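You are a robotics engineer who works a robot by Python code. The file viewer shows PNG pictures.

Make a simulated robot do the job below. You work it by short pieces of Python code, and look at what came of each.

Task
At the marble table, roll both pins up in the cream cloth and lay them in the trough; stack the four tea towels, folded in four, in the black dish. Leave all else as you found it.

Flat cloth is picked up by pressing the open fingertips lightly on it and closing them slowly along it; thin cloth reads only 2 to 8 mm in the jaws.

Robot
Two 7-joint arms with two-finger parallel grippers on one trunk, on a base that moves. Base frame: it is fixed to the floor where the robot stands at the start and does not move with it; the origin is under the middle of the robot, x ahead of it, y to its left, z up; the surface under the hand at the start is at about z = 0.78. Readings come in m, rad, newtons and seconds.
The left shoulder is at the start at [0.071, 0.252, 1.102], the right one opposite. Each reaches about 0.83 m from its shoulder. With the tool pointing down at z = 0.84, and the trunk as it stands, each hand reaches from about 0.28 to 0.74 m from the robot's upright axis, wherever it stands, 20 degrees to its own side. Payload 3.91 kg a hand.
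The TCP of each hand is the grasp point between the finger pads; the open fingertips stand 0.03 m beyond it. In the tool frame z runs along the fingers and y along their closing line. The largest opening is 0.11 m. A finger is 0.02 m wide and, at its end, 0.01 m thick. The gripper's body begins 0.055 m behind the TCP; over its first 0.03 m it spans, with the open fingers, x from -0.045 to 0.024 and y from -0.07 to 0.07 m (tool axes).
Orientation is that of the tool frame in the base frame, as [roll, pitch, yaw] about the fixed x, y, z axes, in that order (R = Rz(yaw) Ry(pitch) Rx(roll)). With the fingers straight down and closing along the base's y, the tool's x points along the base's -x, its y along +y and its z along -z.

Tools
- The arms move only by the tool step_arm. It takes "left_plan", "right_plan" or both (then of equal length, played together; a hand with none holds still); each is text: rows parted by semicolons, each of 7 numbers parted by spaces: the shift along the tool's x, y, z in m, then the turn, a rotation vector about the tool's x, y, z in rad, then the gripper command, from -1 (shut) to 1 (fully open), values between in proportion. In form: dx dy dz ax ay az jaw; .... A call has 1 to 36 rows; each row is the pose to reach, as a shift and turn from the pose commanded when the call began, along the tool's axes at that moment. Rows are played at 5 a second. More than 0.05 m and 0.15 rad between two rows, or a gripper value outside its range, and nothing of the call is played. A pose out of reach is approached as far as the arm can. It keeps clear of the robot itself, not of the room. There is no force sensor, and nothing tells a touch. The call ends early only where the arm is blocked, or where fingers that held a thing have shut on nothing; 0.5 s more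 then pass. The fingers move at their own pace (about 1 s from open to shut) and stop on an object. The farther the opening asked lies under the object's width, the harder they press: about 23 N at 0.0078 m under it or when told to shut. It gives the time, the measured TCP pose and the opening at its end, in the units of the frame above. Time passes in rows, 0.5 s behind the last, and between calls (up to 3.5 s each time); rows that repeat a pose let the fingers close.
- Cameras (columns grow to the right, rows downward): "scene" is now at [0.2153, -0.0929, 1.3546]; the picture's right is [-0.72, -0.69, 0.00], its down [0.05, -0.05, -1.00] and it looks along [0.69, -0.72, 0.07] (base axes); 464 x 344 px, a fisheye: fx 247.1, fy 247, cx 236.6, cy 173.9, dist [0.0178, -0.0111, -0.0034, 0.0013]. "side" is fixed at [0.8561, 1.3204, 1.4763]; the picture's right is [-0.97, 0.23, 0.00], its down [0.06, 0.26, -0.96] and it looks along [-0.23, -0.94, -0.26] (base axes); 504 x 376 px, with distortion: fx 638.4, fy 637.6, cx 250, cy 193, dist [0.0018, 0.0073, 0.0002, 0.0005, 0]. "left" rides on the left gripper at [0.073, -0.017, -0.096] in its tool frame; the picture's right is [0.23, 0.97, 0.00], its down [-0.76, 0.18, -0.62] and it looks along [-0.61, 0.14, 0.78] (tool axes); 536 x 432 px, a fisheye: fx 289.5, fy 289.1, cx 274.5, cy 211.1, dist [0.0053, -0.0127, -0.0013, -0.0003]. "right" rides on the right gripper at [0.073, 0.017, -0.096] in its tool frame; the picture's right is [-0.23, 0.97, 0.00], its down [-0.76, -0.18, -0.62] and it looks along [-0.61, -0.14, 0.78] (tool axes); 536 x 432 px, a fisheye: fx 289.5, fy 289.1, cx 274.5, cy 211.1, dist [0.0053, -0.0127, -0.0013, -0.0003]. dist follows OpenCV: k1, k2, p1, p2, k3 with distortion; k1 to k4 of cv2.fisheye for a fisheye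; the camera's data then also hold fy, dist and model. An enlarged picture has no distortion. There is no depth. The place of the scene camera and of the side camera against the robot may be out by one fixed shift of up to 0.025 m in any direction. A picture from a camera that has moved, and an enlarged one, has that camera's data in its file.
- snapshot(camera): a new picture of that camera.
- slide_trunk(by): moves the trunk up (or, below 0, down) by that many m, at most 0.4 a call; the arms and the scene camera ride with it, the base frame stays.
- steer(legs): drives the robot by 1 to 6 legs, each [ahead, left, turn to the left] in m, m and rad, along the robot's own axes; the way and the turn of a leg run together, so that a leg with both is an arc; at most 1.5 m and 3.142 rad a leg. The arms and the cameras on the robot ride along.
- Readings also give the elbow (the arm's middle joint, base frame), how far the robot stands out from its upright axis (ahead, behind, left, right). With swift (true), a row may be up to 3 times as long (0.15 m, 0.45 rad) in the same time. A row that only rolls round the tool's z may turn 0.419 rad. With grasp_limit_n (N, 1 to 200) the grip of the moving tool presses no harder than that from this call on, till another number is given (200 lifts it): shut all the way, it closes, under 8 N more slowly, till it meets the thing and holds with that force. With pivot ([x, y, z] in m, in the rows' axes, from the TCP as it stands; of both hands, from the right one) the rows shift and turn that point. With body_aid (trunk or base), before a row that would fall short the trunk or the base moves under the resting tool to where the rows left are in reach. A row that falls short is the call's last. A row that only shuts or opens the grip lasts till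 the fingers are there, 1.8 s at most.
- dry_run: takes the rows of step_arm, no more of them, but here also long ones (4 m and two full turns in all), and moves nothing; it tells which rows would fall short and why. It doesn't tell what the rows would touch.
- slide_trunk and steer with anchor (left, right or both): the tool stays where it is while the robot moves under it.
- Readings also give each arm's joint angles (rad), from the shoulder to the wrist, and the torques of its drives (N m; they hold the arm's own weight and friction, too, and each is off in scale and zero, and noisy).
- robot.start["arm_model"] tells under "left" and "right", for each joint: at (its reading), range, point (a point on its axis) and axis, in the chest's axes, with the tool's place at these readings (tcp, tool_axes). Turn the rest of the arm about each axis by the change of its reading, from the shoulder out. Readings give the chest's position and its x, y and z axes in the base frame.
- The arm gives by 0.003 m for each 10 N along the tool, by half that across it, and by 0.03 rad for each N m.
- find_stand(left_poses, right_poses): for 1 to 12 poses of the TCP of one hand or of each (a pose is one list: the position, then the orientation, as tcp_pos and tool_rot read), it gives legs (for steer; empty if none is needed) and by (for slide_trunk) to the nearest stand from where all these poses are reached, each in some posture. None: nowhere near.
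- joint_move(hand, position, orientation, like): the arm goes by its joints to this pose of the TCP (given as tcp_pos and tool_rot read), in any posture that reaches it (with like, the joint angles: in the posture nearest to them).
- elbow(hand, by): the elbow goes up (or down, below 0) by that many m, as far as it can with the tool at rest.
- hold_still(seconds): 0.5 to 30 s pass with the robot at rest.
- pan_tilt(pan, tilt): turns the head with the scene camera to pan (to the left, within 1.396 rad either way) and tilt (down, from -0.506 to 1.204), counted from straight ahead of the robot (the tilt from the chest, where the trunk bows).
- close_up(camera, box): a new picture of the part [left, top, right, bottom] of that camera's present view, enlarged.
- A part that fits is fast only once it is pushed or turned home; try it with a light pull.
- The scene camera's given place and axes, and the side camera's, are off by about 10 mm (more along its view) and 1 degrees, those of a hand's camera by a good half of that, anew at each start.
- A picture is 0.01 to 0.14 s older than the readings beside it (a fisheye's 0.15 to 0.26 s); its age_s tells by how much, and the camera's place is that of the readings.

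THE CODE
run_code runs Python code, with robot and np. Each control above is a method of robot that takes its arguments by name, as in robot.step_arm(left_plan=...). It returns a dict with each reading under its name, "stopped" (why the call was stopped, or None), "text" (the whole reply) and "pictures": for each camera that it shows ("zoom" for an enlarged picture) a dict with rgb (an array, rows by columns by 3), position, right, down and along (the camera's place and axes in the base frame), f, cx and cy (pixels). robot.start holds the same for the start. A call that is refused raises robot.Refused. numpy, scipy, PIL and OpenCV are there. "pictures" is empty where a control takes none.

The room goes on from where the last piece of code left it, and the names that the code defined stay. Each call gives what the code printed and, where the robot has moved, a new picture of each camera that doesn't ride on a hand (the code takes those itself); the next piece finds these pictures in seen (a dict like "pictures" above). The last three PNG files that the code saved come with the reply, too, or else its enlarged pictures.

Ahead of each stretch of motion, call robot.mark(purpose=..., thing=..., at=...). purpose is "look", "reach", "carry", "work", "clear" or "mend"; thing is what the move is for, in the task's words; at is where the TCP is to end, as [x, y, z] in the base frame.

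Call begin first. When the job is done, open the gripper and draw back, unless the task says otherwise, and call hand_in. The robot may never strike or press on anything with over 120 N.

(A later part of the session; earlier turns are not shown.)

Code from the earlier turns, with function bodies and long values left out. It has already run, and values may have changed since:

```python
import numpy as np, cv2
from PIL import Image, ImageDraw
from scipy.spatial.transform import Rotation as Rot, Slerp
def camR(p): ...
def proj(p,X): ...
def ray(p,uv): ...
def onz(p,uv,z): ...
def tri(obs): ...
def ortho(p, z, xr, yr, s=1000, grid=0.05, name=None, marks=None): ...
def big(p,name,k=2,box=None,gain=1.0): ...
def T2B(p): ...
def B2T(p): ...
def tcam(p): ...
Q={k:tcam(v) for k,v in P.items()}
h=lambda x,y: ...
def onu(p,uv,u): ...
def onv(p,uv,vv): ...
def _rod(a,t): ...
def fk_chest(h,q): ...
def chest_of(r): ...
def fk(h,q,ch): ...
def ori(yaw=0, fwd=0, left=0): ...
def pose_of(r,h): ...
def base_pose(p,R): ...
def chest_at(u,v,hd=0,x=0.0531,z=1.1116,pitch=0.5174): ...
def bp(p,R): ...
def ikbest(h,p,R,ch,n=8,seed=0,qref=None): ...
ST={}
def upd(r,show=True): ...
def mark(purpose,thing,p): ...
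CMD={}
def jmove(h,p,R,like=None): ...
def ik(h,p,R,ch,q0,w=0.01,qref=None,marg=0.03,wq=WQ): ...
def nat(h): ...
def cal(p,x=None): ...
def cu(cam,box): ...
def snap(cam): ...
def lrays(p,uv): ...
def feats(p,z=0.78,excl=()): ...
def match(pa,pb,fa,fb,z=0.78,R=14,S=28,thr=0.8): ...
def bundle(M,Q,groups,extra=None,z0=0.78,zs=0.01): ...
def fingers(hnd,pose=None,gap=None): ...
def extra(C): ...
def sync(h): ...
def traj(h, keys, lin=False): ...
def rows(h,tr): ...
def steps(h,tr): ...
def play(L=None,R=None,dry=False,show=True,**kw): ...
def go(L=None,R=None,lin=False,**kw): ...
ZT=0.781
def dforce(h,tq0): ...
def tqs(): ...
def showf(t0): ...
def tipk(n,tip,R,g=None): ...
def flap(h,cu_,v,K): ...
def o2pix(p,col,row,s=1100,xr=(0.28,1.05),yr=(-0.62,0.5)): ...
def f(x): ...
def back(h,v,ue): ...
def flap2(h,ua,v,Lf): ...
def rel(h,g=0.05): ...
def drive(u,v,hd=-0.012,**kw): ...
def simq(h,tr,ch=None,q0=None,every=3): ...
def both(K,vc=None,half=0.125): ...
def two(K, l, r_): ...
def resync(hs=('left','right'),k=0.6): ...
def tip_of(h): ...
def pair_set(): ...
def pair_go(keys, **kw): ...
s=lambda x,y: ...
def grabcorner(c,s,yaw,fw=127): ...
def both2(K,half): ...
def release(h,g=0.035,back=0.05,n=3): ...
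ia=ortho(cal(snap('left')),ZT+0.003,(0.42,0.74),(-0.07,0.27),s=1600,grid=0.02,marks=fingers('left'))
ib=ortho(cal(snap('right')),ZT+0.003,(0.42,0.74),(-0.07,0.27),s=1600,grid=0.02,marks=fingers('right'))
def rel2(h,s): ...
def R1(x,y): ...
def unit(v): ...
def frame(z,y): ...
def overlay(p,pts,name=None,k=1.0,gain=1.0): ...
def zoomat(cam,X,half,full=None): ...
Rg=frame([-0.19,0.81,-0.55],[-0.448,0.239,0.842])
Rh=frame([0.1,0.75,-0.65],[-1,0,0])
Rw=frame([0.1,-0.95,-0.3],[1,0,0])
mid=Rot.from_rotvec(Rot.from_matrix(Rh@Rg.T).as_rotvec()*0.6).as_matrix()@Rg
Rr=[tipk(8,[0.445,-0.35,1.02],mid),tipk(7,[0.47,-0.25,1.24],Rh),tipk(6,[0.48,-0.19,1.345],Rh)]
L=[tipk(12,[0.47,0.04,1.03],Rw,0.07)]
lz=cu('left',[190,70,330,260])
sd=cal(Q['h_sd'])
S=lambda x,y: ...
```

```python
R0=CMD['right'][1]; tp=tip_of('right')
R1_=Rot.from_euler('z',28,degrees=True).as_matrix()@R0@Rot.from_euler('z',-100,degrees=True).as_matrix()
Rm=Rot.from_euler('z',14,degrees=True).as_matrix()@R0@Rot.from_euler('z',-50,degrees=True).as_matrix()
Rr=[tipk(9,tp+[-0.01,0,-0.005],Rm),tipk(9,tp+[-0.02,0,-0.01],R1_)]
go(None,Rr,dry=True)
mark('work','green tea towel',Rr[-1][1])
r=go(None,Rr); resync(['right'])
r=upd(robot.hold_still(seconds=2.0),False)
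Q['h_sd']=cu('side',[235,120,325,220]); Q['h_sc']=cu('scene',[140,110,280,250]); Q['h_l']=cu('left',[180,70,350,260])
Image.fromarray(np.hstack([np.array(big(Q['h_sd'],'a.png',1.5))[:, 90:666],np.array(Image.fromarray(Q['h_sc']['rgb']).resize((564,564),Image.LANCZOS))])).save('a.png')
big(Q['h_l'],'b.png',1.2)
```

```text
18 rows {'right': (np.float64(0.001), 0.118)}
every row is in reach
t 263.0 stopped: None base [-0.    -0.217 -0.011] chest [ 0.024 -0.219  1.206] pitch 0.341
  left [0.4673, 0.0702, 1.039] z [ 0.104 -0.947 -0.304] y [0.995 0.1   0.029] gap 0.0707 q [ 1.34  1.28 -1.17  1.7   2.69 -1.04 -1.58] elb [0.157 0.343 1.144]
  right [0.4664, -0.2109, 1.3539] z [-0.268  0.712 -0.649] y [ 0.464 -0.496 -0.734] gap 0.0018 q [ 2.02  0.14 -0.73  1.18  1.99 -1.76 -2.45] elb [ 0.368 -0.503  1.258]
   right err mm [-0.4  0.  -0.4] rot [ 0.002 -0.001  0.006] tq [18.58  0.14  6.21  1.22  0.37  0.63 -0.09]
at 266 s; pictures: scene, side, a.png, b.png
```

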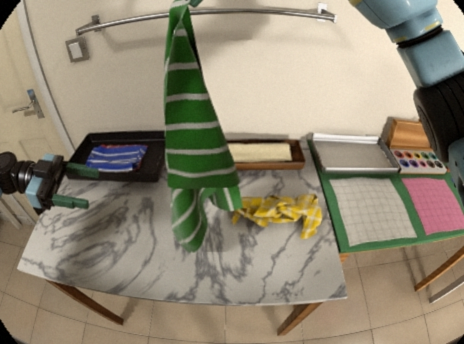

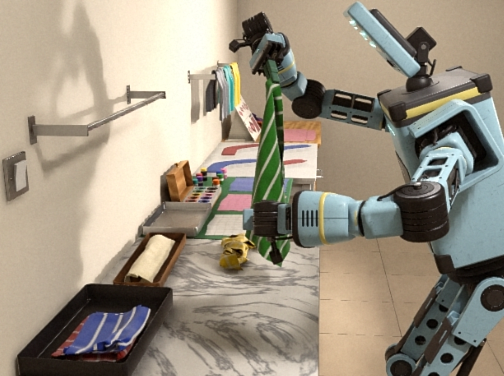

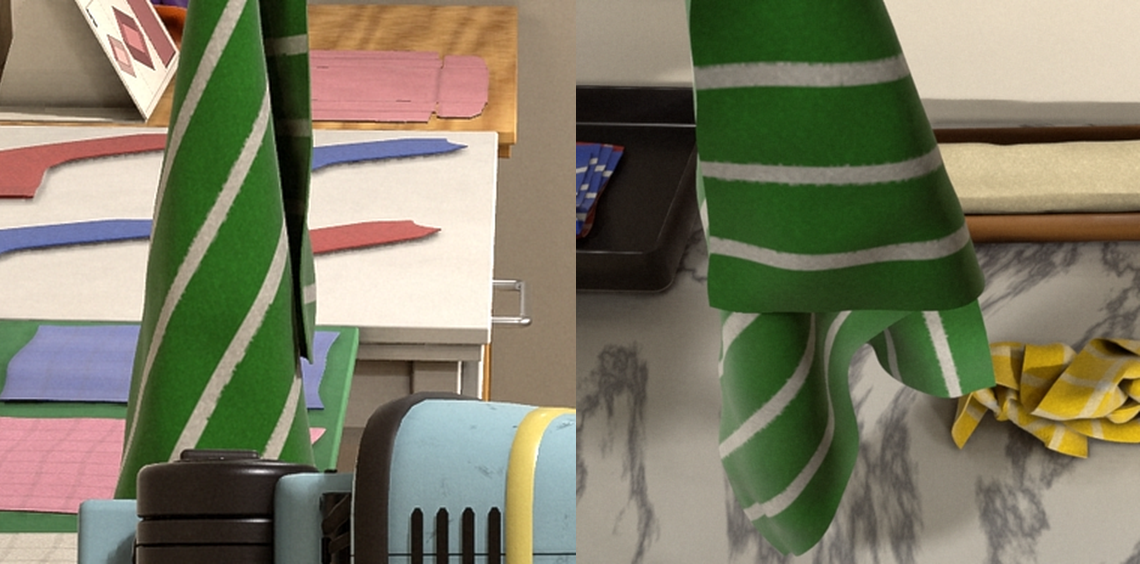

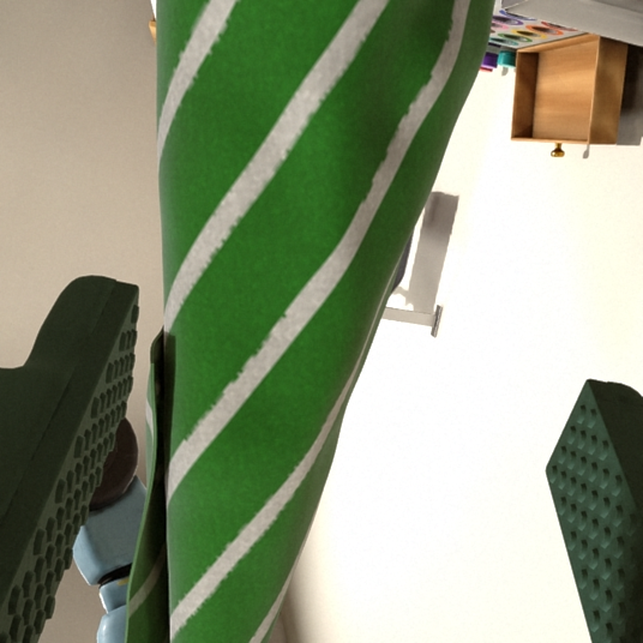

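```python
sd=cal(Q['h_sd']); sc=cal(Q['h_sc']); lc=cal(Q['h_l']); SC=lambda x,y:((x-576)*464/564,y*464/564)
C2,e=tri([(sd,S(309,363)),(sc,SC(710,308)),(lc,np.array((151,362))/1.2)]); print(C2,e)
print(tri([(sd,S(303,296)),(sc,SC(708,243)),(lc,np.array((153,432))/1.2)]))
print(tri([(sd,S(297,130)),(sc,SC(696,75))]))
Rw=frame([0.0,-1,0.12],[1,0,0])
pre=C2+np.array([-0.012,0.035,0.008])
L=[tipk(8,pre,Rw,0.045)]
go(L,None,dry=True); simq('left',traj('left',L),every=12)
```

```text
[ 0.433 -0.135  1.074] [0.001, 0.0037, 0.0034]
(array([ 0.437, -0.14 ,  1.104]), [0.0008, 0.0015, 0.0008])
(array([ 0.44 , -0.151,  1.181]), [0.0024, 0.0024])
8 rows {'left': (np.float64(0.019), 0.055)}
every row is in reach
left 7 [ 0.97  1.04 -0.84  1.94  2.83 -0.83 -1.64] e 0.0 0.0 elb [0.18 0.31 1.06] wr [0.42 0.12 1.06]
at 266 s; pictures: scene, side
```

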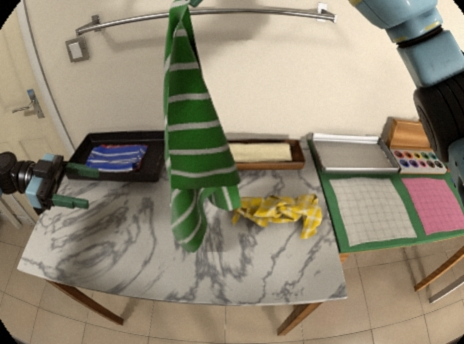

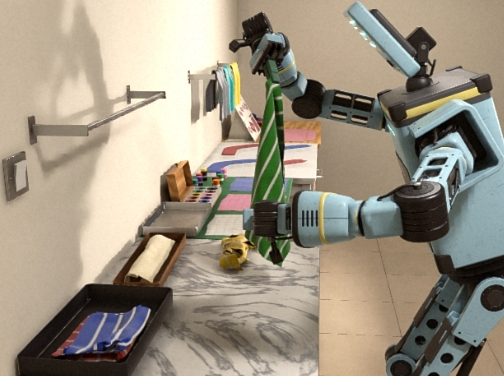

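```python
mark('reach','green tea towel',C2+[-0.003,0.005,0.01])
r=go(L,None); resync(['left'])
tipf=C2+np.array([-0.013,-0.028,0.013])
z1=zoomat('left',C2,70); overlay(z1,[C2]+list(fingers('left',(tipf-0.03*Rw[:,2],Rw),0.045)),'a.png',1.3)
z2=zoomat('scene',C2,45); overlay(z2,[C2],'b.png',1.3)
```

```text
t 268.6 stopped: None base [-0.    -0.217 -0.011] chest [ 0.024 -0.219  1.207] pitch 0.341
  left [0.4209, -0.07, 1.0781] z [-0.004 -0.993  0.117] y [ 1.    -0.003  0.001] gap 0.0447 q [ 0.86  0.97 -0.68  1.94  2.7  -0.87 -1.52] elb [0.17  0.296 1.036]
  right [0.4664, -0.2108, 1.3534] z [-0.266  0.712 -0.65 ] y [ 0.461 -0.498 -0.735] gap 0.0018 q [ 2.02  0.14 -0.73  1.18  1.99 -1.76 -2.45] elb [ 0.368 -0.503  1.257]
   left err mm [-0.3  0.2 -0.3] rot [ 0.003 -0.001 -0.003] tq [13.74  8.36  5.24  6.82  0.94  0.    0.01]
at 269 s; pictures: scene, side, a.png, b.png
```

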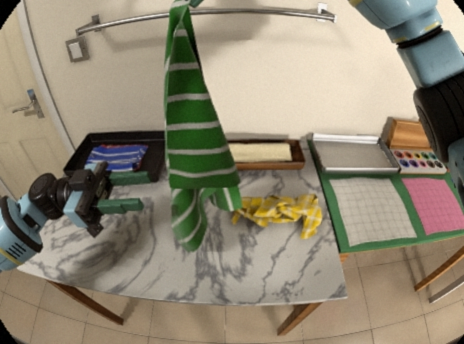

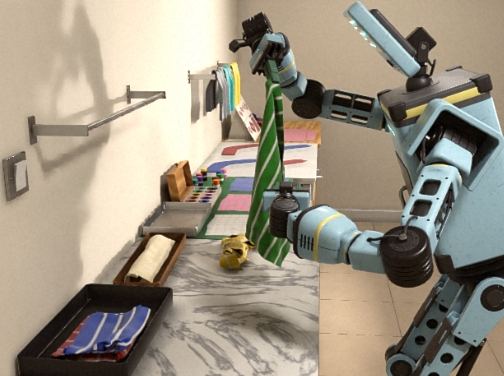

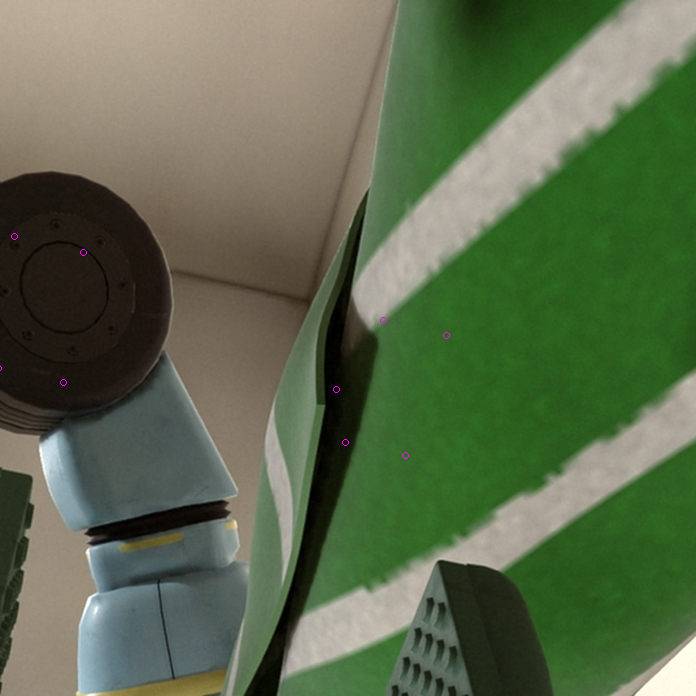

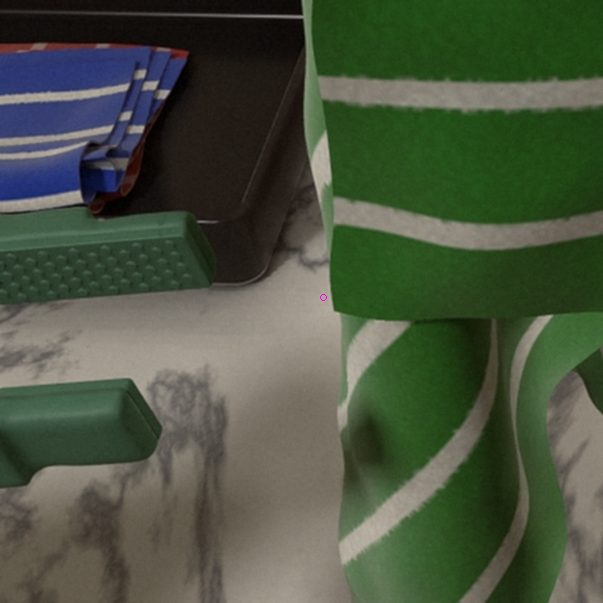

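```python
L=[tipk(2,[0.4135,-0.122,1.084],Rw,0.045),tipk(4,[0.414,-0.168,1.088],Rw,0.045)]
r=go(L,None)
z1=zoomat('left',tip_of('left')+[0.015,0,0],70); big(z1,'a.png',1.2)
z2=zoomat('scene',C2+[0,-0.01,0],45); big(z2,'b.png',1.3)
```

```text
t 270.5 stopped: None base [-0.    -0.217 -0.011] chest [ 0.024 -0.219  1.207] pitch 0.340
  left [0.4135, -0.1386, 1.0857] z [-0.004 -0.993  0.117] y [ 1.    -0.003  0.001] gap 0.0447 q [ 0.89  0.81 -0.71  2.01  2.46 -0.73 -1.34] elb [0.194 0.26  1.005]
  right [0.4664, -0.2111, 1.3542] z [-0.266  0.712 -0.65 ] y [ 0.461 -0.498 -0.735] gap 0.0018 q [ 2.02  0.14 -0.73  1.18  1.99 -1.76 -2.44] elb [ 0.368 -0.503  1.258]
   left err mm [-0.5 -0.3  1.3] rot [ 0.003 -0.001 -0.003] tq [13.1   4.58  4.92  6.72  0.67  0.01 -0.05]
at 272 s; pictures: scene, side, a.png, b.png
```

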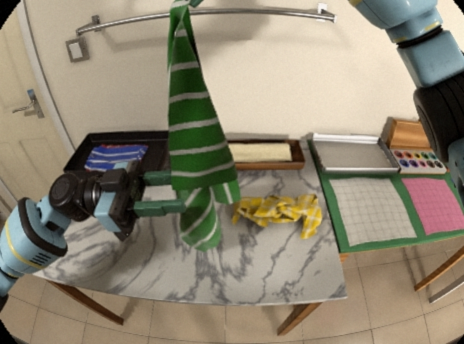

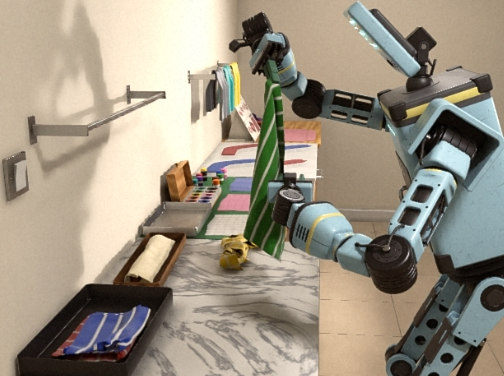

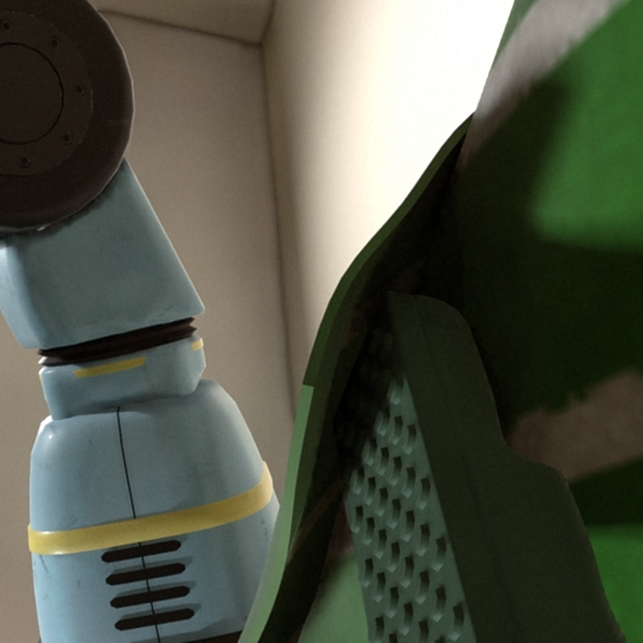

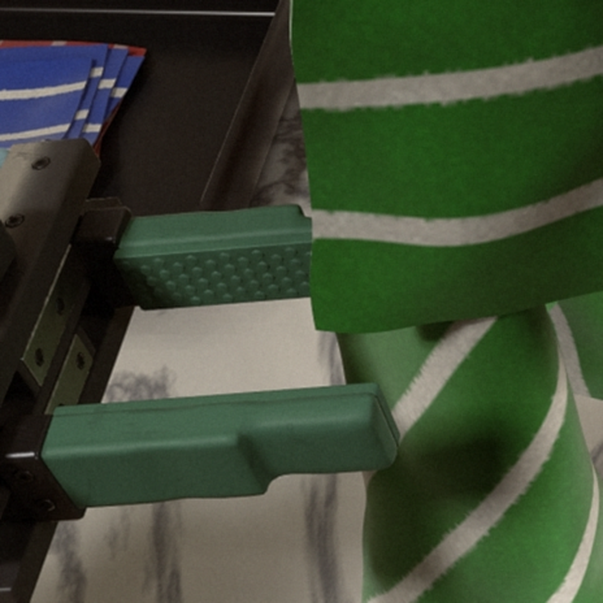

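```python
L=[tipk(3,[0.428,-0.171,1.088],Rw,0.014),tipk(1,[0.433,-0.171,1.088],Rw,0.0),(1,)]
r=go(L,None,lin=True)
z1=zoomat('left',tip_of('left'),60); z2=zoomat('scene',tip_of('left'),40)
Image.fromarray(np.hstack([z1['rgb'][36:500],z2['rgb']])).save('a.png')
```

```text
t 274.6 stopped: None base [-0.    -0.217 -0.011] chest [ 0.024 -0.219  1.207] pitch 0.340
  left [0.4323, -0.1416, 1.0851] z [ 0.001 -0.993  0.12 ] y [1.    0.001 0.001] gap 0.0021 q [ 0.92  0.77 -0.72  1.95  2.45 -0.75 -1.33] elb [0.206 0.249 1.002]
  right [0.4665, -0.211, 1.3539] z [-0.266  0.712 -0.65 ] y [ 0.461 -0.498 -0.735] gap 0.0018 q [ 2.02  0.14 -0.73  1.18  1.99 -1.76 -2.45] elb [ 0.368 -0.503  1.258]
   left err mm [-0.7 -0.4  0.7] rot [-0.    -0.001  0.001] tq [14.95  4.39  4.57  7.05  0.68  0.13  0.07]
at 276 s; pictures: scene, side, a.png
```

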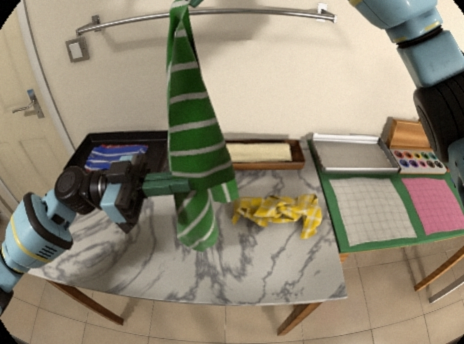

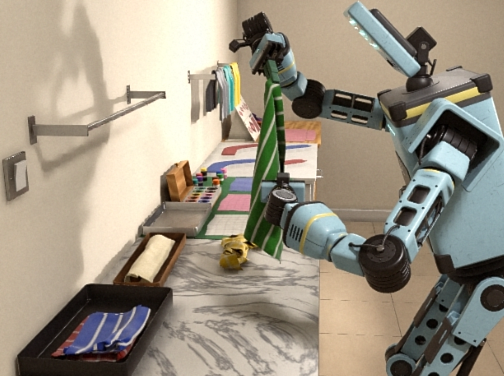

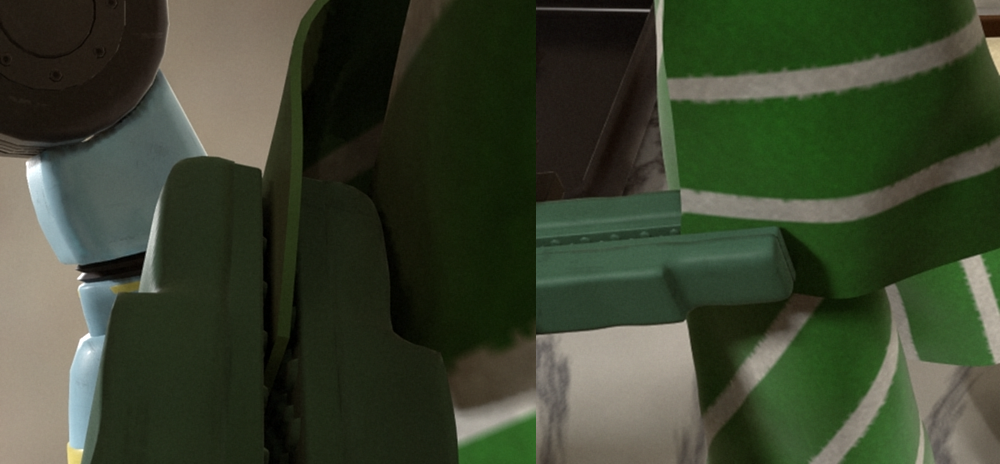

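```python
src18='''
def rslerp(A,B,s): return Rot.from_rotvec(Rot.from_matrix(B@A.T).as_rotvec()*s).as_matrix()@A
def Ry(a): return Rot.from_euler('y',a,degrees=True).as_matrix()
def Rzd(a): return Rot.from_euler('z',a,degrees=True).as_matrix()
'''
open('h.py','a').write(src18); exec(src18)
resync(k=0.5)
PHI=50
RLh=ori(-90,62); RRh=ori(90,35)@Ry(-PHI)
L=[tipk(9,[0.48,-0.10,1.17],rslerp(CMD['left'][1],RLh,0.55)),tipk(9,[0.51,-0.108,1.29],RLh)]
Rr=[tipk(9,[0.485,-0.275,1.325],rslerp(CMD['right'][1],RRh,0.55)),tipk(9,[0.51,-0.362,1.295],RRh)]
TL=traj('left',L); TR=traj('right',Rr)
print(np.round([np.linalg.norm(a[0]+0.03*a[1][:,2]-b[0]-0.03*b[1][:,2]) for a,b in zip(TL,TR)],3))
go(L,Rr,dry=True); simq('left',TL,every=6); simq('right',TR,every=6);
```

```text
[0.243 0.239 0.236 0.234 0.233 0.233 0.233 0.234 0.234 0.234 0.235 0.237 0.239 0.242 0.244 0.248 0.251 0.254]
18 rows {'left': (np.float64(0.016), 0.128), 'right': (np.float64(0.01), 0.112)}
every row is in reach
left 5 [ 1.43  1.09 -0.93  2.21  1.67 -0.68 -0.57] e 0.0 0.0 elb [0.21 0.32 1.13] wr [0.38 0.07 1.22]
left 11 [ 1.84  0.91 -1.02  2.29  1.16 -1.3  -0.18] e 0.0 0.0 elb [0.27 0.28 1.2 ] wr [0.34 0.   1.33]
left 17 [ 2.21  0.57 -1.22  2.14  0.95 -1.81 -0.19] e 0.0 0.0 elb [0.33 0.18 1.3 ] wr [ 0.32 -0.11  1.39]
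right 5 [ 1.89  0.4  -0.7   1.48  1.97 -1.53 -1.83] e 0.0 0.0 elb [ 0.35 -0.59  1.22] wr [ 0.49 -0.43  1.45]
right 11 [ 1.83  0.62 -0.7   1.68  1.89 -1.38 -1.29] e 0.0 0.0 elb [ 0.32 -0.65  1.2 ] wr [ 0.45 -0.49  1.43]
right 17 [ 1.81  0.8  -0.73  1.8   1.8  -1.32 -0.84] e 0.0 0.0 elb [ 0.28 -0.7   1.2 ] wr [ 0.43 -0.53  1.41]
at 276 s; pictures: scene, side
```

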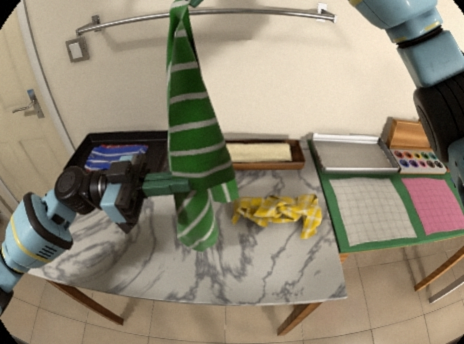

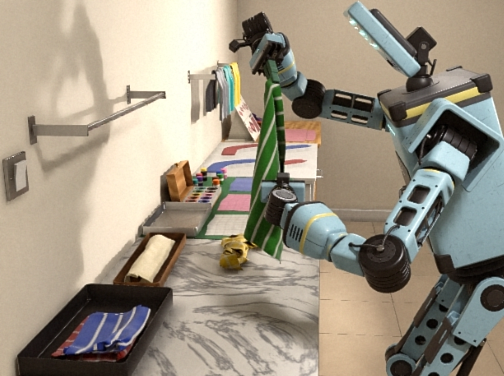

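```python
mark('carry','green tea towel',[0.49,0.24,1.30])
r=go(L,Rr); resync()
if not r['stopped']:
    r=drive(-0.005,0.13); resync(k=0.4)
a=cu('side',[170,100,300,340]); b=cu('scene',[110,0,340,240])
Image.fromarray(np.hstack([np.array(big(a,'a.png',1.85))[:695,250:700],np.array(big(b,'a.png',1.5))[:695]])).save('a.png')
```

```text
t 279.6 stopped: None base [-0.    -0.217 -0.011] chest [ 0.024 -0.219  1.207] pitch 0.339
  left [0.4844, -0.1073, 1.3036] z [ 0.885 -0.002 -0.466] y [0.466 0.003 0.885] gap 0.0021 q [ 2.25  0.58 -1.27  2.14  0.97 -1.77 -0.16] elb [0.321 0.19  1.306]
  right [0.4994, -0.3849, 1.3113] z [ 0.372  0.763 -0.529] y [-0.818  0.    -0.575] gap 0.0018 q [ 1.81  0.8  -0.74  1.79  1.8  -1.32 -0.84] elb [ 0.284 -0.699  1.199]
   left err mm [ 0.9  0.7 -0.5] rot [-0.004 -0.003 -0.   ] tq [15.86 -0.42  5.05 -2.61 -0.74  0.05 -0.03]
   right err mm [0.4 0.1 0.5] rot [-0.004 -0.002 -0.003] tq [15.12  1.    7.6  -0.67  0.15  0.99 -0.02]
t 283.7 stopped: None base [-0.008  0.131 -0.011] chest [0.019 0.129 1.207] pitch 0.339
  left [0.4794, 0.2403, 1.3037] z [ 0.885 -0.002 -0.466] y [0.466 0.003 0.885] gap 0.0021 q [ 2.25  0.58 -1.27  2.14  0.97 -1.77 -0.16] elb [0.317 0.536 1.306]
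  right [0.4942, -0.0371, 1.3119] z [ 0.372  0.764 -0.528] y [-0.817  0.    -0.576] gap 0.0018 q [ 1.81  0.8  -0.74  1.8   1.8  -1.32 -0.84] elb [ 0.279 -0.352  1.199]
at 284 s; pictures: scene, side, a.png
```

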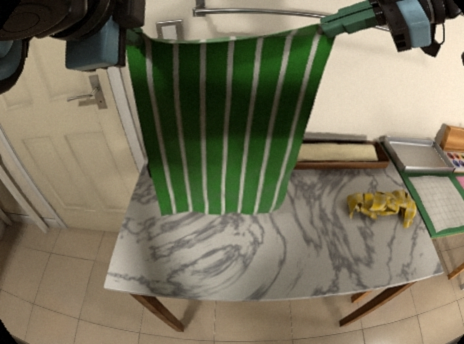

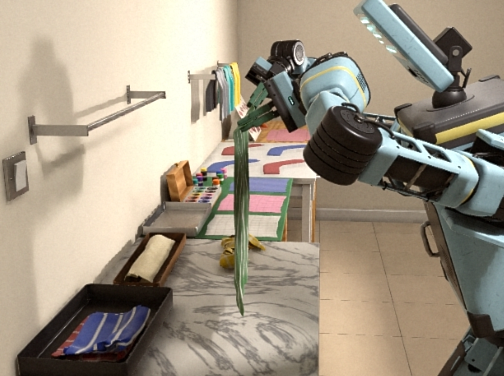

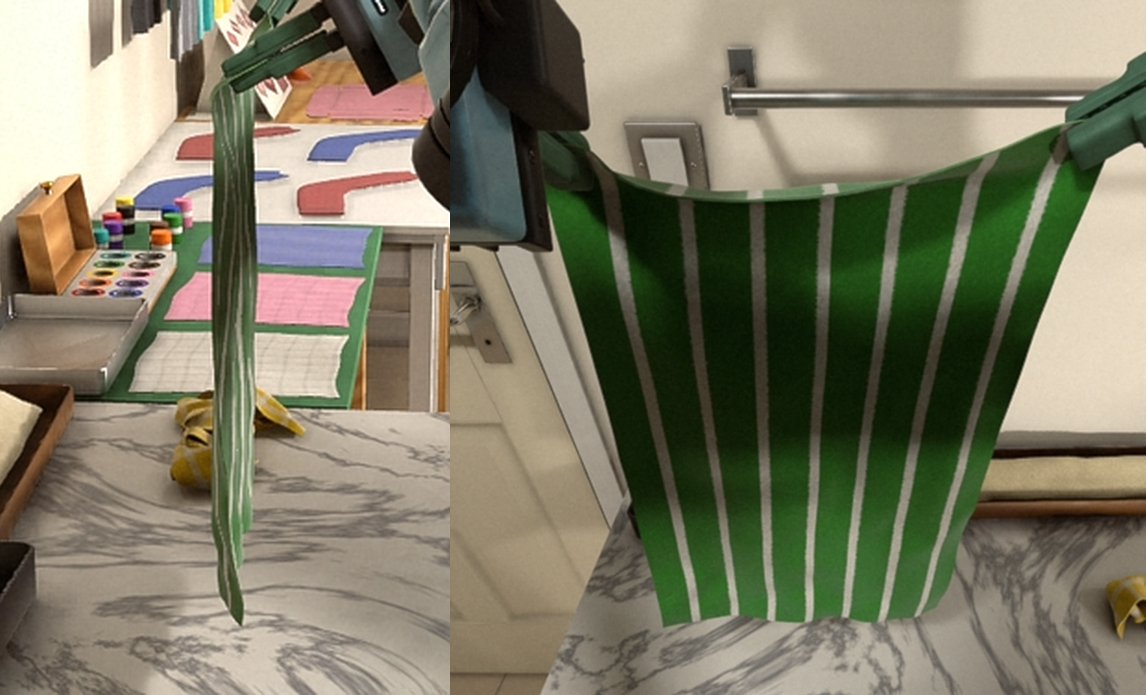

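```python
K=[(8,0.452,1.218,50,30),(2,0.464,1.19,47,28),(5,0.573,1.09,38,22),(5,0.678,0.995,30,18)]
L=[tipk(n,[u,0.247,z],ori(-90,fl)) for n,u,z,fl,fr in K]
Rr=[tipk(n,[u,-0.013,z+0.005],ori(90,fr)@Ry(-PHI)) for n,u,z,fl,fr in K]
go(L,Rr,dry=True)
mark('work','green tea towel',L[-1][1])
r=go(L,Rr); resync()
ortho(cal(cu('scene',[140,120,340,290])),ZT,(0.40,0.75),(-0.1,0.33),s=1500,name='b.png')
```

```text
20 rows {'left': (np.float64(0.034), 0.033), 'right': (np.float64(0.034), 0.022)}
every row is in reach
t 288.8 stopped: None base [-0.008  0.131 -0.011] chest [0.019 0.129 1.208] pitch 0.337
  left [0.6634, 0.2468, 1.0212] z [ 0.5   -0.002 -0.866] y [0.866 0.001 0.5  ] gap 0.0021 q [ 1.87  0.39 -1.55  1.31  1.1  -1.26 -0.56] elb [0.361 0.476 1.189]
  right [0.6732, -0.0359, 1.0188] z [ 0.198  0.763 -0.615] y [-0.95  -0.005 -0.312] gap 0.0018 q [ 1.54  0.41 -0.88  0.86  1.76 -1.27 -1.52] elb [ 0.334 -0.239  1.107]
   left err mm [ 0.4 -0.2  0.2] rot [-0.002  0.    -0.   ] tq [23.38  0.57  5.41  1.55 -0.34  0.02  0.05]
   right err mm [1.2 0.1 0.5] rot [-0.005 -0.003  0.003] tq [20.7   2.34  5.85  4.02  0.49  0.45  0.05]
at 289 s; pictures: scene, side, b.png
```

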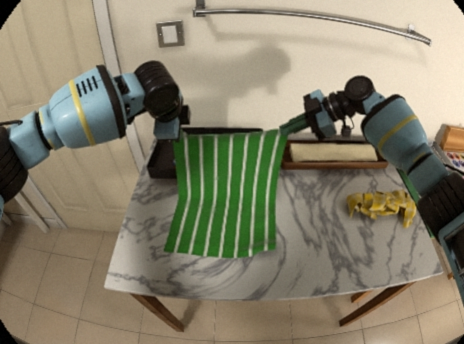

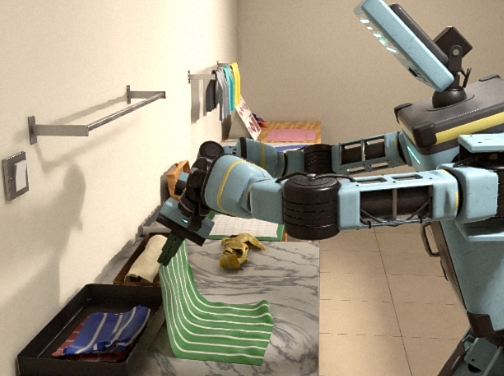

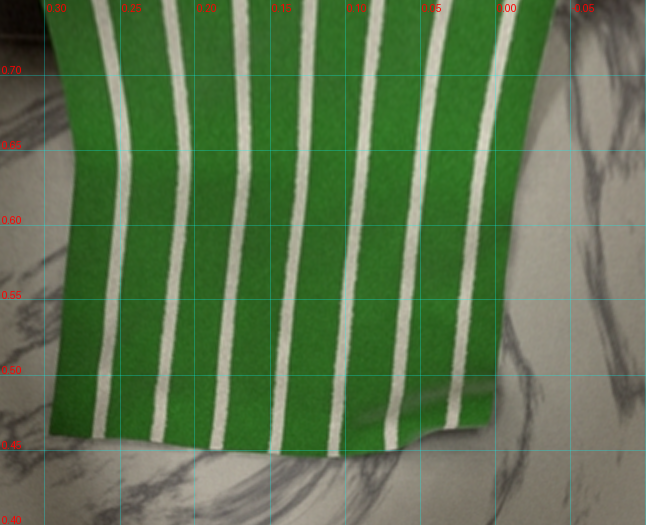

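```python
Image.fromarray(np.hstack([cu('scene',[235,225,290,270])['rgb'][44:420],cu('side',[225,285,285,330])['rgb']])).save('a.png')
```

```text
at 290 s; pictures: a.png
```

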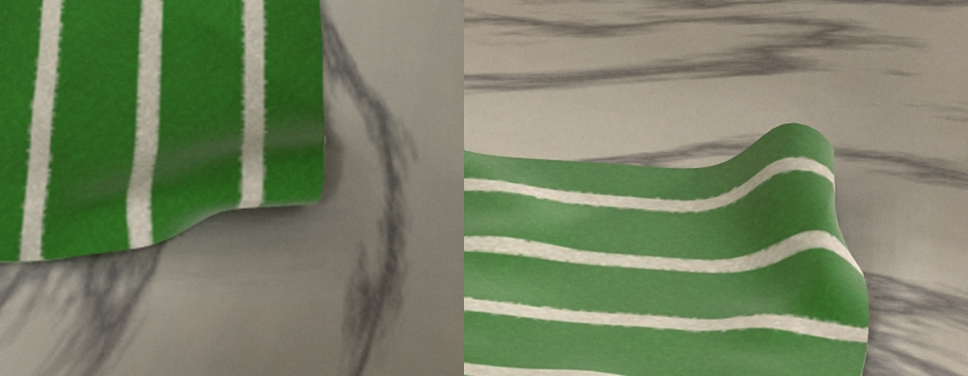

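```python
mark('mend','green tea towel',[0.725,-0.02,1.02])
L=[tipk(4,[0.705,0.262,0.997],ori(-90,30))]
Rr=[tipk(4,[0.735,0.003,1.004],ori(90,20)@Ry(-PHI))]
go(L,Rr,dry=True)
r=go(L,Rr,show=False); print(r['stopped'])
ortho(cal(cu('scene',[140,120,340,290])),ZT,(0.40,0.75),(-0.1,0.33),s=1500,name='b.png')
big(cu('side',[150,270,290,376]),'a.png',1.3)
```

```text
4 rows {'left': (np.float64(0.008), 0.0), 'right': (np.float64(0.014), 0.008)}
right hand would fall short: row 4 (row 4: the arm is stretched; short by 0.014 m and 0.0 rad; the last pose is in reach with the trunk moved by -0.05 m; with body_aid the robot looks for a place from which the rows are in reach)
None
at 292 s; pictures: scene, side, b.png, a.png
```

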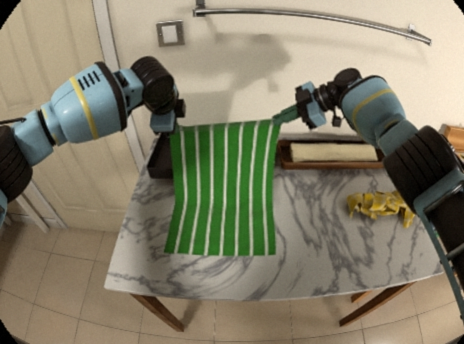

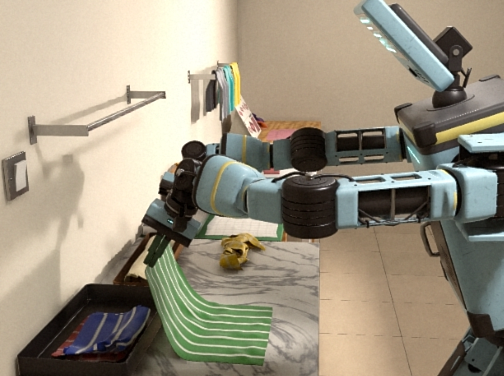

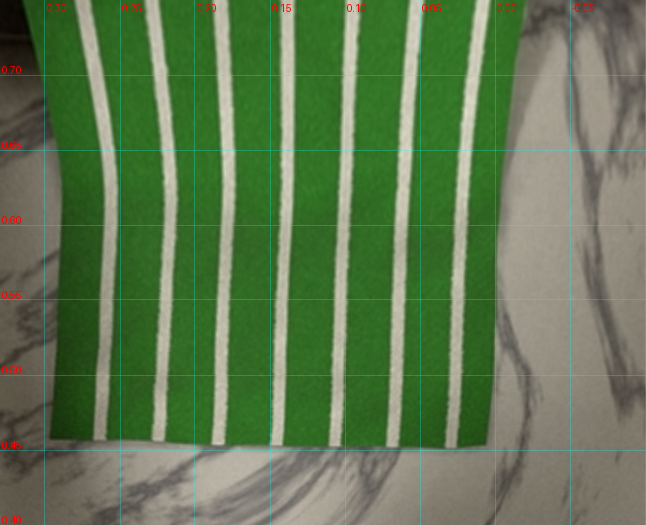

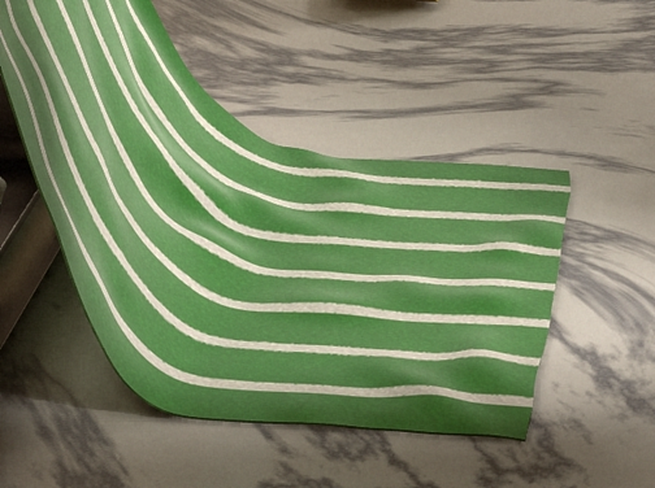

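```python
print([l for l in r['text'].split('\n') if 'short' in l or 'command' in l], ST['right'][0]-CMD['right'][0], Rot.from_matrix(ST['right'][1]@CMD['right'][1].T).as_rotvec())
resync(k=0.8)
l=(0.482,0.284); r_=(0.473,0.027)
K=[(3,0.185,0.99,31,0.0),(3,0.135,0.945,36,0.2),(5,0.055,0.865,44,0.7),(4,0.006,0.808,46,1),(2,0.0,0.795,46,1)]
RA=ori(90,20)@Ry(-PHI); RB=Rzd(PHI-5)@ori(90,44)
dv=[-0.012,-0.008,-0.003,0,0]
L=[tipk(n,[l[0]+du,l[1]+d,z],ori(-90,fw)) for (n,du,z,fw,s_),d in zip(K,dv)]
Rr=[tipk(n,[r_[0]+du+0.009*(1-s_),r_[1]+d,z+0.005*(1-s_)],rslerp(RA,RB,s_)) for (n,du,z,fw,s_),d in zip(K,dv)]
go(L,Rr,dry=True)
mark('work','green tea towel',L[-1][1])
r=go(L,Rr)
ortho(cal(cu('scene',[130,150,330,290])),ZT+0.003,(0.40,0.75),(-0.07,0.36),s=1500,name='b.png')
Image.fromarray(np.hstack([cu('left',[150,50,400,300])['rgb'],cu('right',[150,50,400,300])['rgb']])).resize((900,450)).save('c.png')
```

```text
['right hand out of reach, approached as far as the arm can: row 4 (row 4: the arm is stretched; short by 0.014 m and 0.0 rad)'] [-0.015 -0.003 -0.001] [ 0.003  0.011 -0.   ]
17 rows {'left': (np.float64(0.026), 0.034), 'right': (np.float64(0.025), 0.096)}
every row is in reach
t 295.9 stopped: None base [-0.008  0.131 -0.011] chest [0.019 0.129 1.208] pitch 0.338
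  left [0.4613, 0.286, 0.8151] z [ 0.717 -0.002 -0.697] y [ 0.697 -0.002  0.717] gap 0.0021 q [ 1.4   0.7  -1.84  2.02  0.1  -1.29  0.18] elb [0.279 0.569 1.062]
  right [0.4584, 0.0121, 0.8169] z [ 0.488  0.486 -0.724] y [-0.513 -0.511 -0.689] gap 0.0021 q [ 0.98  0.76 -1.2   1.93  0.59 -0.77 -1.17] elb [ 0.196 -0.335  0.999]
   left err mm [ 0.9  2.  -0.7] rot [ 0.     0.003 -0.003] tq [15.38  2.55  4.45  5.66 -0.34 -0.5  -0.05]
   right err mm [ 0.1 -0.1  0.3] rot [-0.005  0.005 -0.002] tq [11.52  3.93  7.49  4.51 -0.43  0.3  -0.01]
at 296 s; pictures: scene, side, b.png, c.png
```

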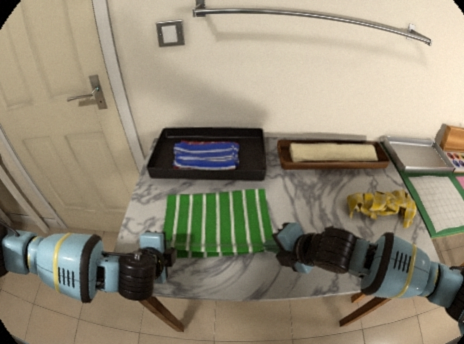

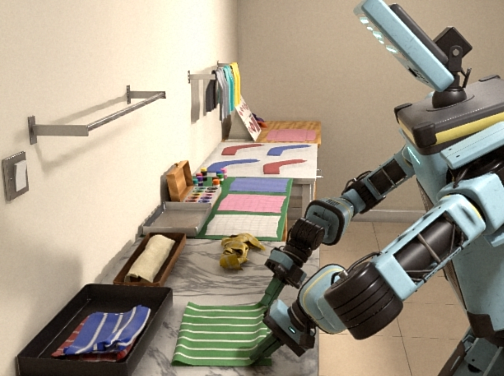

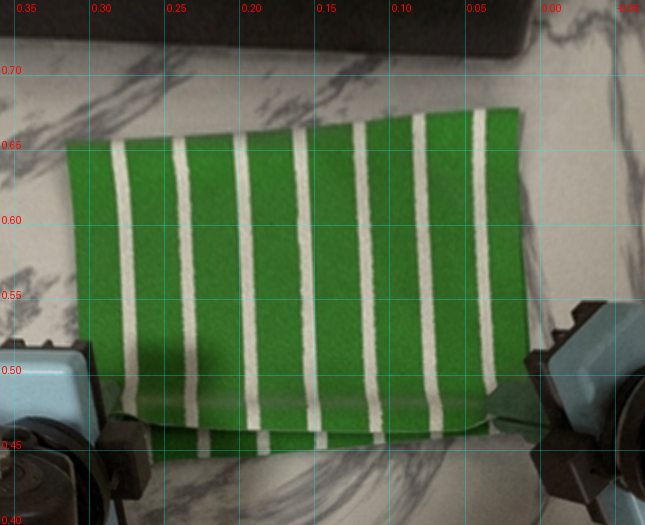

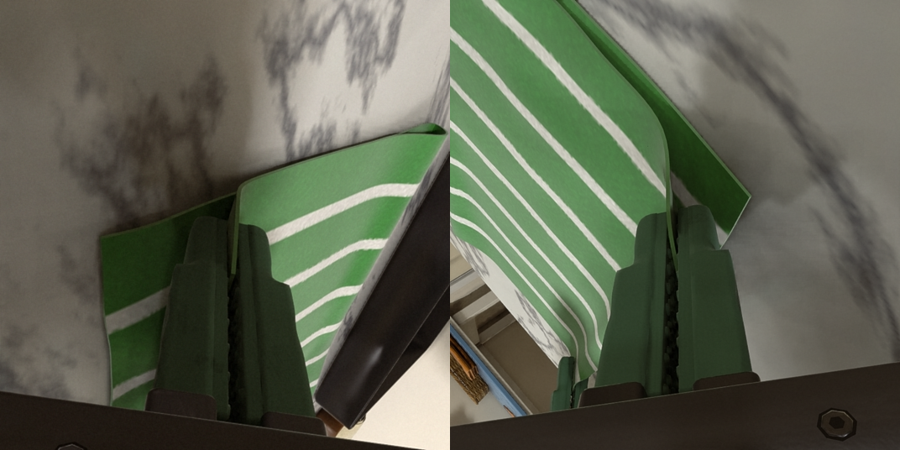

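```python
mark('clear','green tea towel',[0.435,0.286,0.86])
r=go(release('left'),release('right'),show=False)
ortho(cal(cu('scene',[130,150,330,290])),ZT+0.003,(0.40,0.75),(-0.07,0.36),s=1500,name='b.png')
big(cu('side',[160,285,290,376]),'a.png',1.3)
```

```text
at 297 s; pictures: scene, side, b.png, a.png
```

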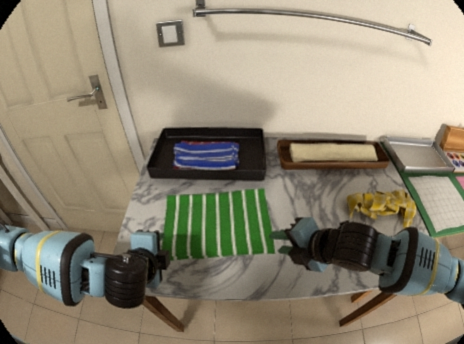

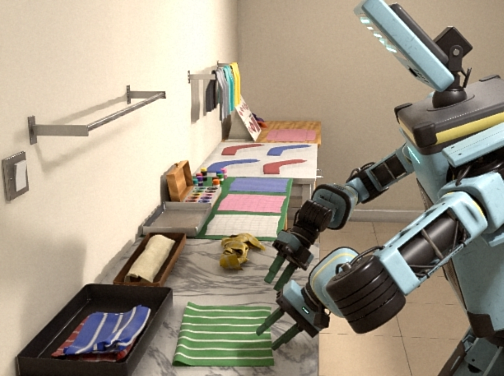

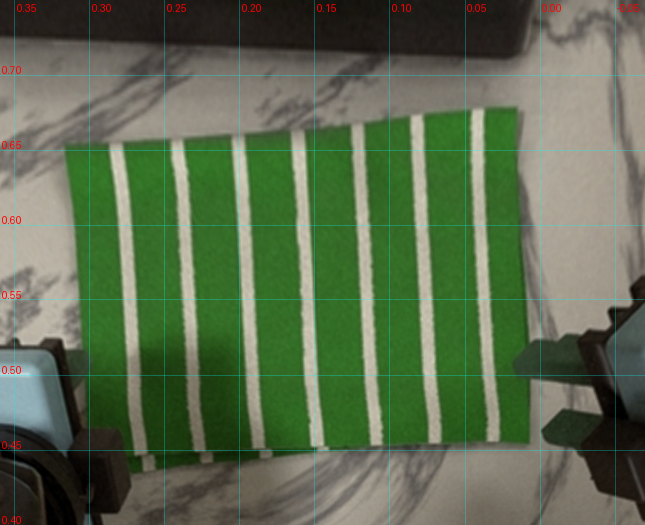

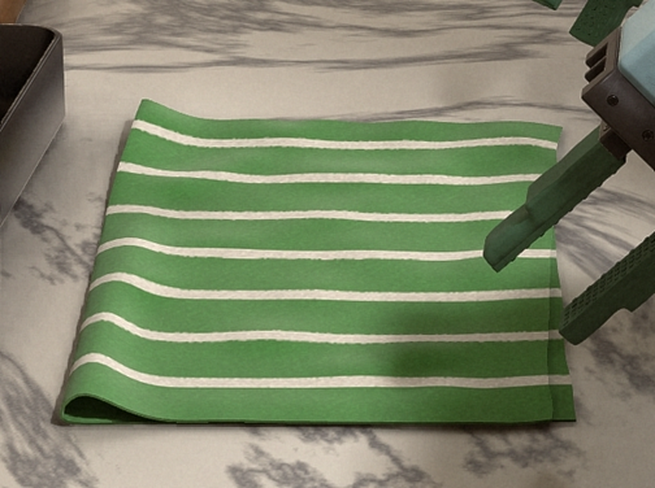

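```python
mark('reach','green tea towel',[0.63,0.158,0.85])
r=drive(0.14,0.183); resync()
RL=ori(-176.7,-4); RR=ori(3.3,14)
L=[tipk(5,[0.63,0.28,0.86],ori(-118,28),0.05),tipk(10,[0.626,0.158,0.815],RL,0.075)]
Rr=[tipk(5,[0.56,0.07,0.86],rslerp(CMD['right'][1],RR,0.3),0.05),tipk(10,[0.482,0.150,0.815],RR,0.075)]
go(L,Rr,dry=True)
r=go(L,Rr); resync()
ia=ortho(cal(snap('left')),ZT+0.003,(0.41,0.70),(-0.01,0.33),s=1500,grid=0.02,marks=fingers('left'))
ib=ortho(cal(snap('right')),ZT+0.003,(0.41,0.70),(-0.01,0.33),s=1500,grid=0.02,marks=fingers('right'))
Image.fromarray(np.hstack([np.array(ia),np.array(ib)])).save('a.png')
```

```text
t 299.0 stopped: None base [ 0.145  0.181 -0.009] chest [0.17  0.181 1.208] pitch 0.338
  left [0.5845, 0.3391, 0.8599] z [ 0.721  0.005 -0.693] y [0.693 0.    0.721] gap 0.0351 q [ 1.45  0.74 -1.83  2.2   0.14 -1.43  0.18] elb [0.427 0.633 1.078]
  right [0.5912, 0.0464, 0.8617] z [ 0.493  0.491 -0.718] y [-0.509 -0.507 -0.696] gap 0.0346 q [ 1.    0.87 -1.17  2.09  0.63 -0.83 -1.14] elb [ 0.335 -0.309  1.022]
15 rows {'left': (np.float64(0.016), 0.123), 'right': (np.float64(0.016), 0.173)}
every row is in reach
Traceback (most recent call last):
  File "code108", line 8, in <module>
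    r=go(L,Rr); resync()
Refused: row 8 steps farther than a row can; nothing moved
at 299 s; pictures: scene, side
```

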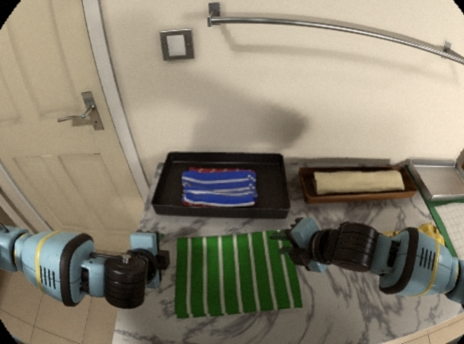

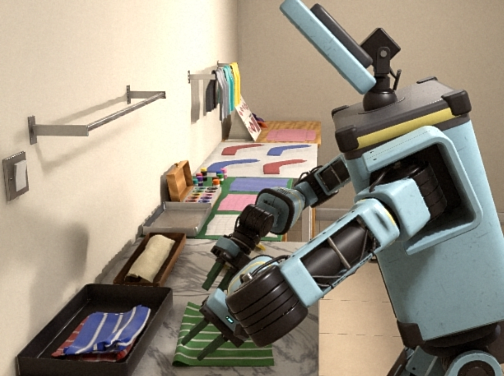

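```python
L=[tipk(6,[0.63,0.28,0.86],ori(-118,28),0.05),tipk(12,[0.626,0.158,0.815],RL,0.075)]
Rr=[tipk(6,[0.56,0.07,0.86],rslerp(CMD['right'][1],RR,0.33),0.05),tipk(12,[0.482,0.150,0.815],RR,0.075)]
r=go(L,Rr); resync()
ia=ortho(cal(snap('left')),ZT+0.003,(0.41,0.70),(-0.01,0.33),s=1500,grid=0.02,marks=fingers('left'))
ib=ortho(cal(snap('right')),ZT+0.003,(0.41,0.70),(-0.01,0.33),s=1500,grid=0.02,marks=fingers('right'))
Image.fromarray(np.hstack([np.array(ia),np.array(ib)])).save('a.png')
```

```text
t 303.3 stopped: None base [ 0.146  0.181 -0.009] chest [0.169 0.181 1.208] pitch 0.337
  left [0.6278, 0.1577, 0.8453] z [-0.07   0.002 -0.998] y [ 0.057 -0.998 -0.006] gap 0.0751 q [ 1.68  0.08 -1.76  1.25  1.48 -1.33 -1.87] elb [0.515 0.425 1.121]
  right [0.4739, 0.15, 0.844] z [ 0.242  0.    -0.97 ] y [-0.051  0.999 -0.012] gap 0.0757 q [ 0.42 -0.06 -0.76  2.1  -0.17 -2.01  0.61] elb [ 0.234 -0.033  0.873]
   left err mm [-0.3 -0.3  0.4] rot [ 0.002  0.    -0.   ] tq [22.   -1.42  5.09  2.79  0.11 -0.08  0.08]
   right err mm [-0.8 -0.  -0.1] rot [ 0.002  0.    -0.005] tq [ 6.94 -5.37 -0.06  6.41 -0.09  0.27 -0.05]
at 303 s; pictures: scene, side, a.png
```

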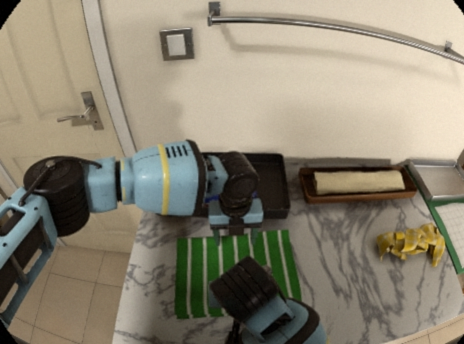

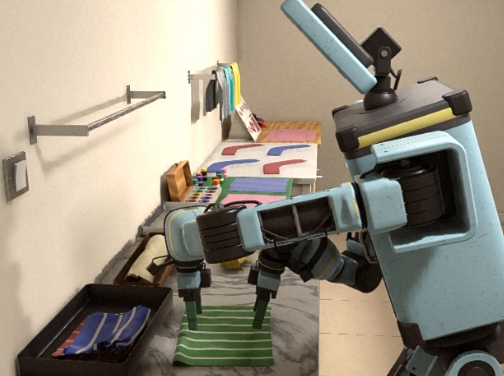

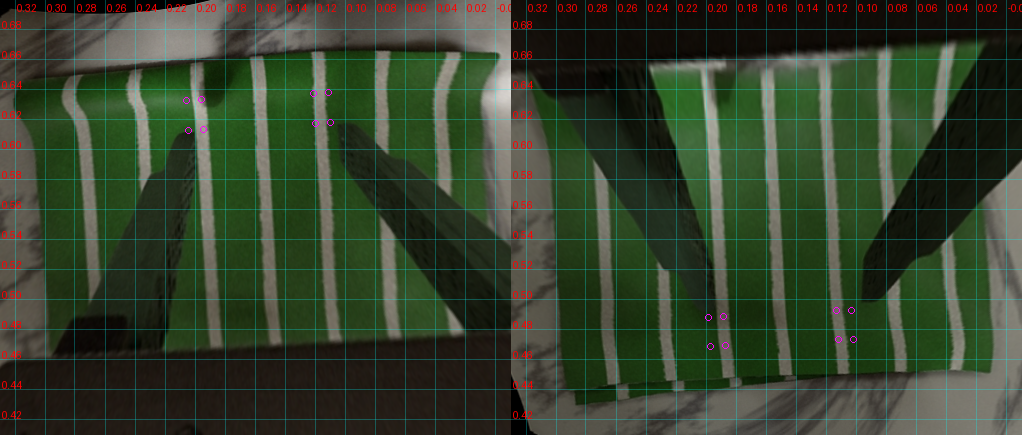

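```python
mark('work','green tea towel',[0.628,0.157,0.813])
r=upd(robot.elbow(hand='right',by=0.11)); resync(['right'])
t0=tqs()
RL=Rzd(3.3)@ori(-180,-4); RR=Rzd(3.3)@ori(0,14)
L=[(2,[0.628,0.156,0.822],RL,0.075),(2,[0.628,0.156,0.813])]
Rr=[(2,[0.474,0.149,0.819],RR,0.075),(2,[0.474,0.149,0.8095])]
r=go(L,Rr); showf(t0)
```

```text
t 303.8 stopped: None base [ 0.146  0.181 -0.009] chest [0.169 0.181 1.208] pitch 0.337
  left [0.628, 0.1577, 0.8452] z [-0.07   0.001 -0.998] y [ 0.058 -0.998 -0.006] gap 0.0751 q [ 1.68  0.08 -1.76  1.25  1.48 -1.33 -1.87] elb [0.515 0.425 1.121]
  right [0.474, 0.1499, 0.8441] z [ 0.242  0.    -0.97 ] y [-0.051  0.999 -0.012] gap 0.0757 q [ 0.42 -0.05 -0.76  2.1  -0.16 -2.01  0.61] elb [ 0.234 -0.033  0.873]
t 305.2 stopped: None base [ 0.146  0.181 -0.009] chest [0.168 0.181 1.209] pitch 0.335
  left [0.6285, 0.1559, 0.8164] z [-0.064 -0.008 -0.998] y [ 0.058 -0.998  0.005] gap 0.0749 q [ 1.62  0.06 -1.78  1.19  1.45 -1.28 -1.9 ] elb [0.509 0.419 1.103]
  right [0.4739, 0.1494, 0.8118] z [ 0.246  0.009 -0.969] y [-0.06   0.998 -0.005] gap 0.0746 q [ 0.38 -0.02 -0.75  2.04 -0.16 -1.89  0.62] elb [ 0.221 -0.044  0.871]
   left err mm [ 0.5 -0.1  3.4] rot [-0.004 -0.006  0.   ] tq [17.33 -2.6   3.02  2.02  0.01  0.01  0.09]
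   right err mm [-0.1  0.4  2.3] rot [-0.005 -0.005  0.002] tq [ 4.69 -4.13 -0.07  4.76  0.11 -0.1   0.01]
force {'left': array([-3.4,  6. , 13.6]), 'right': array([3.1, 1.2, 4. ])}
at 305 s; pictures: scene, side
```

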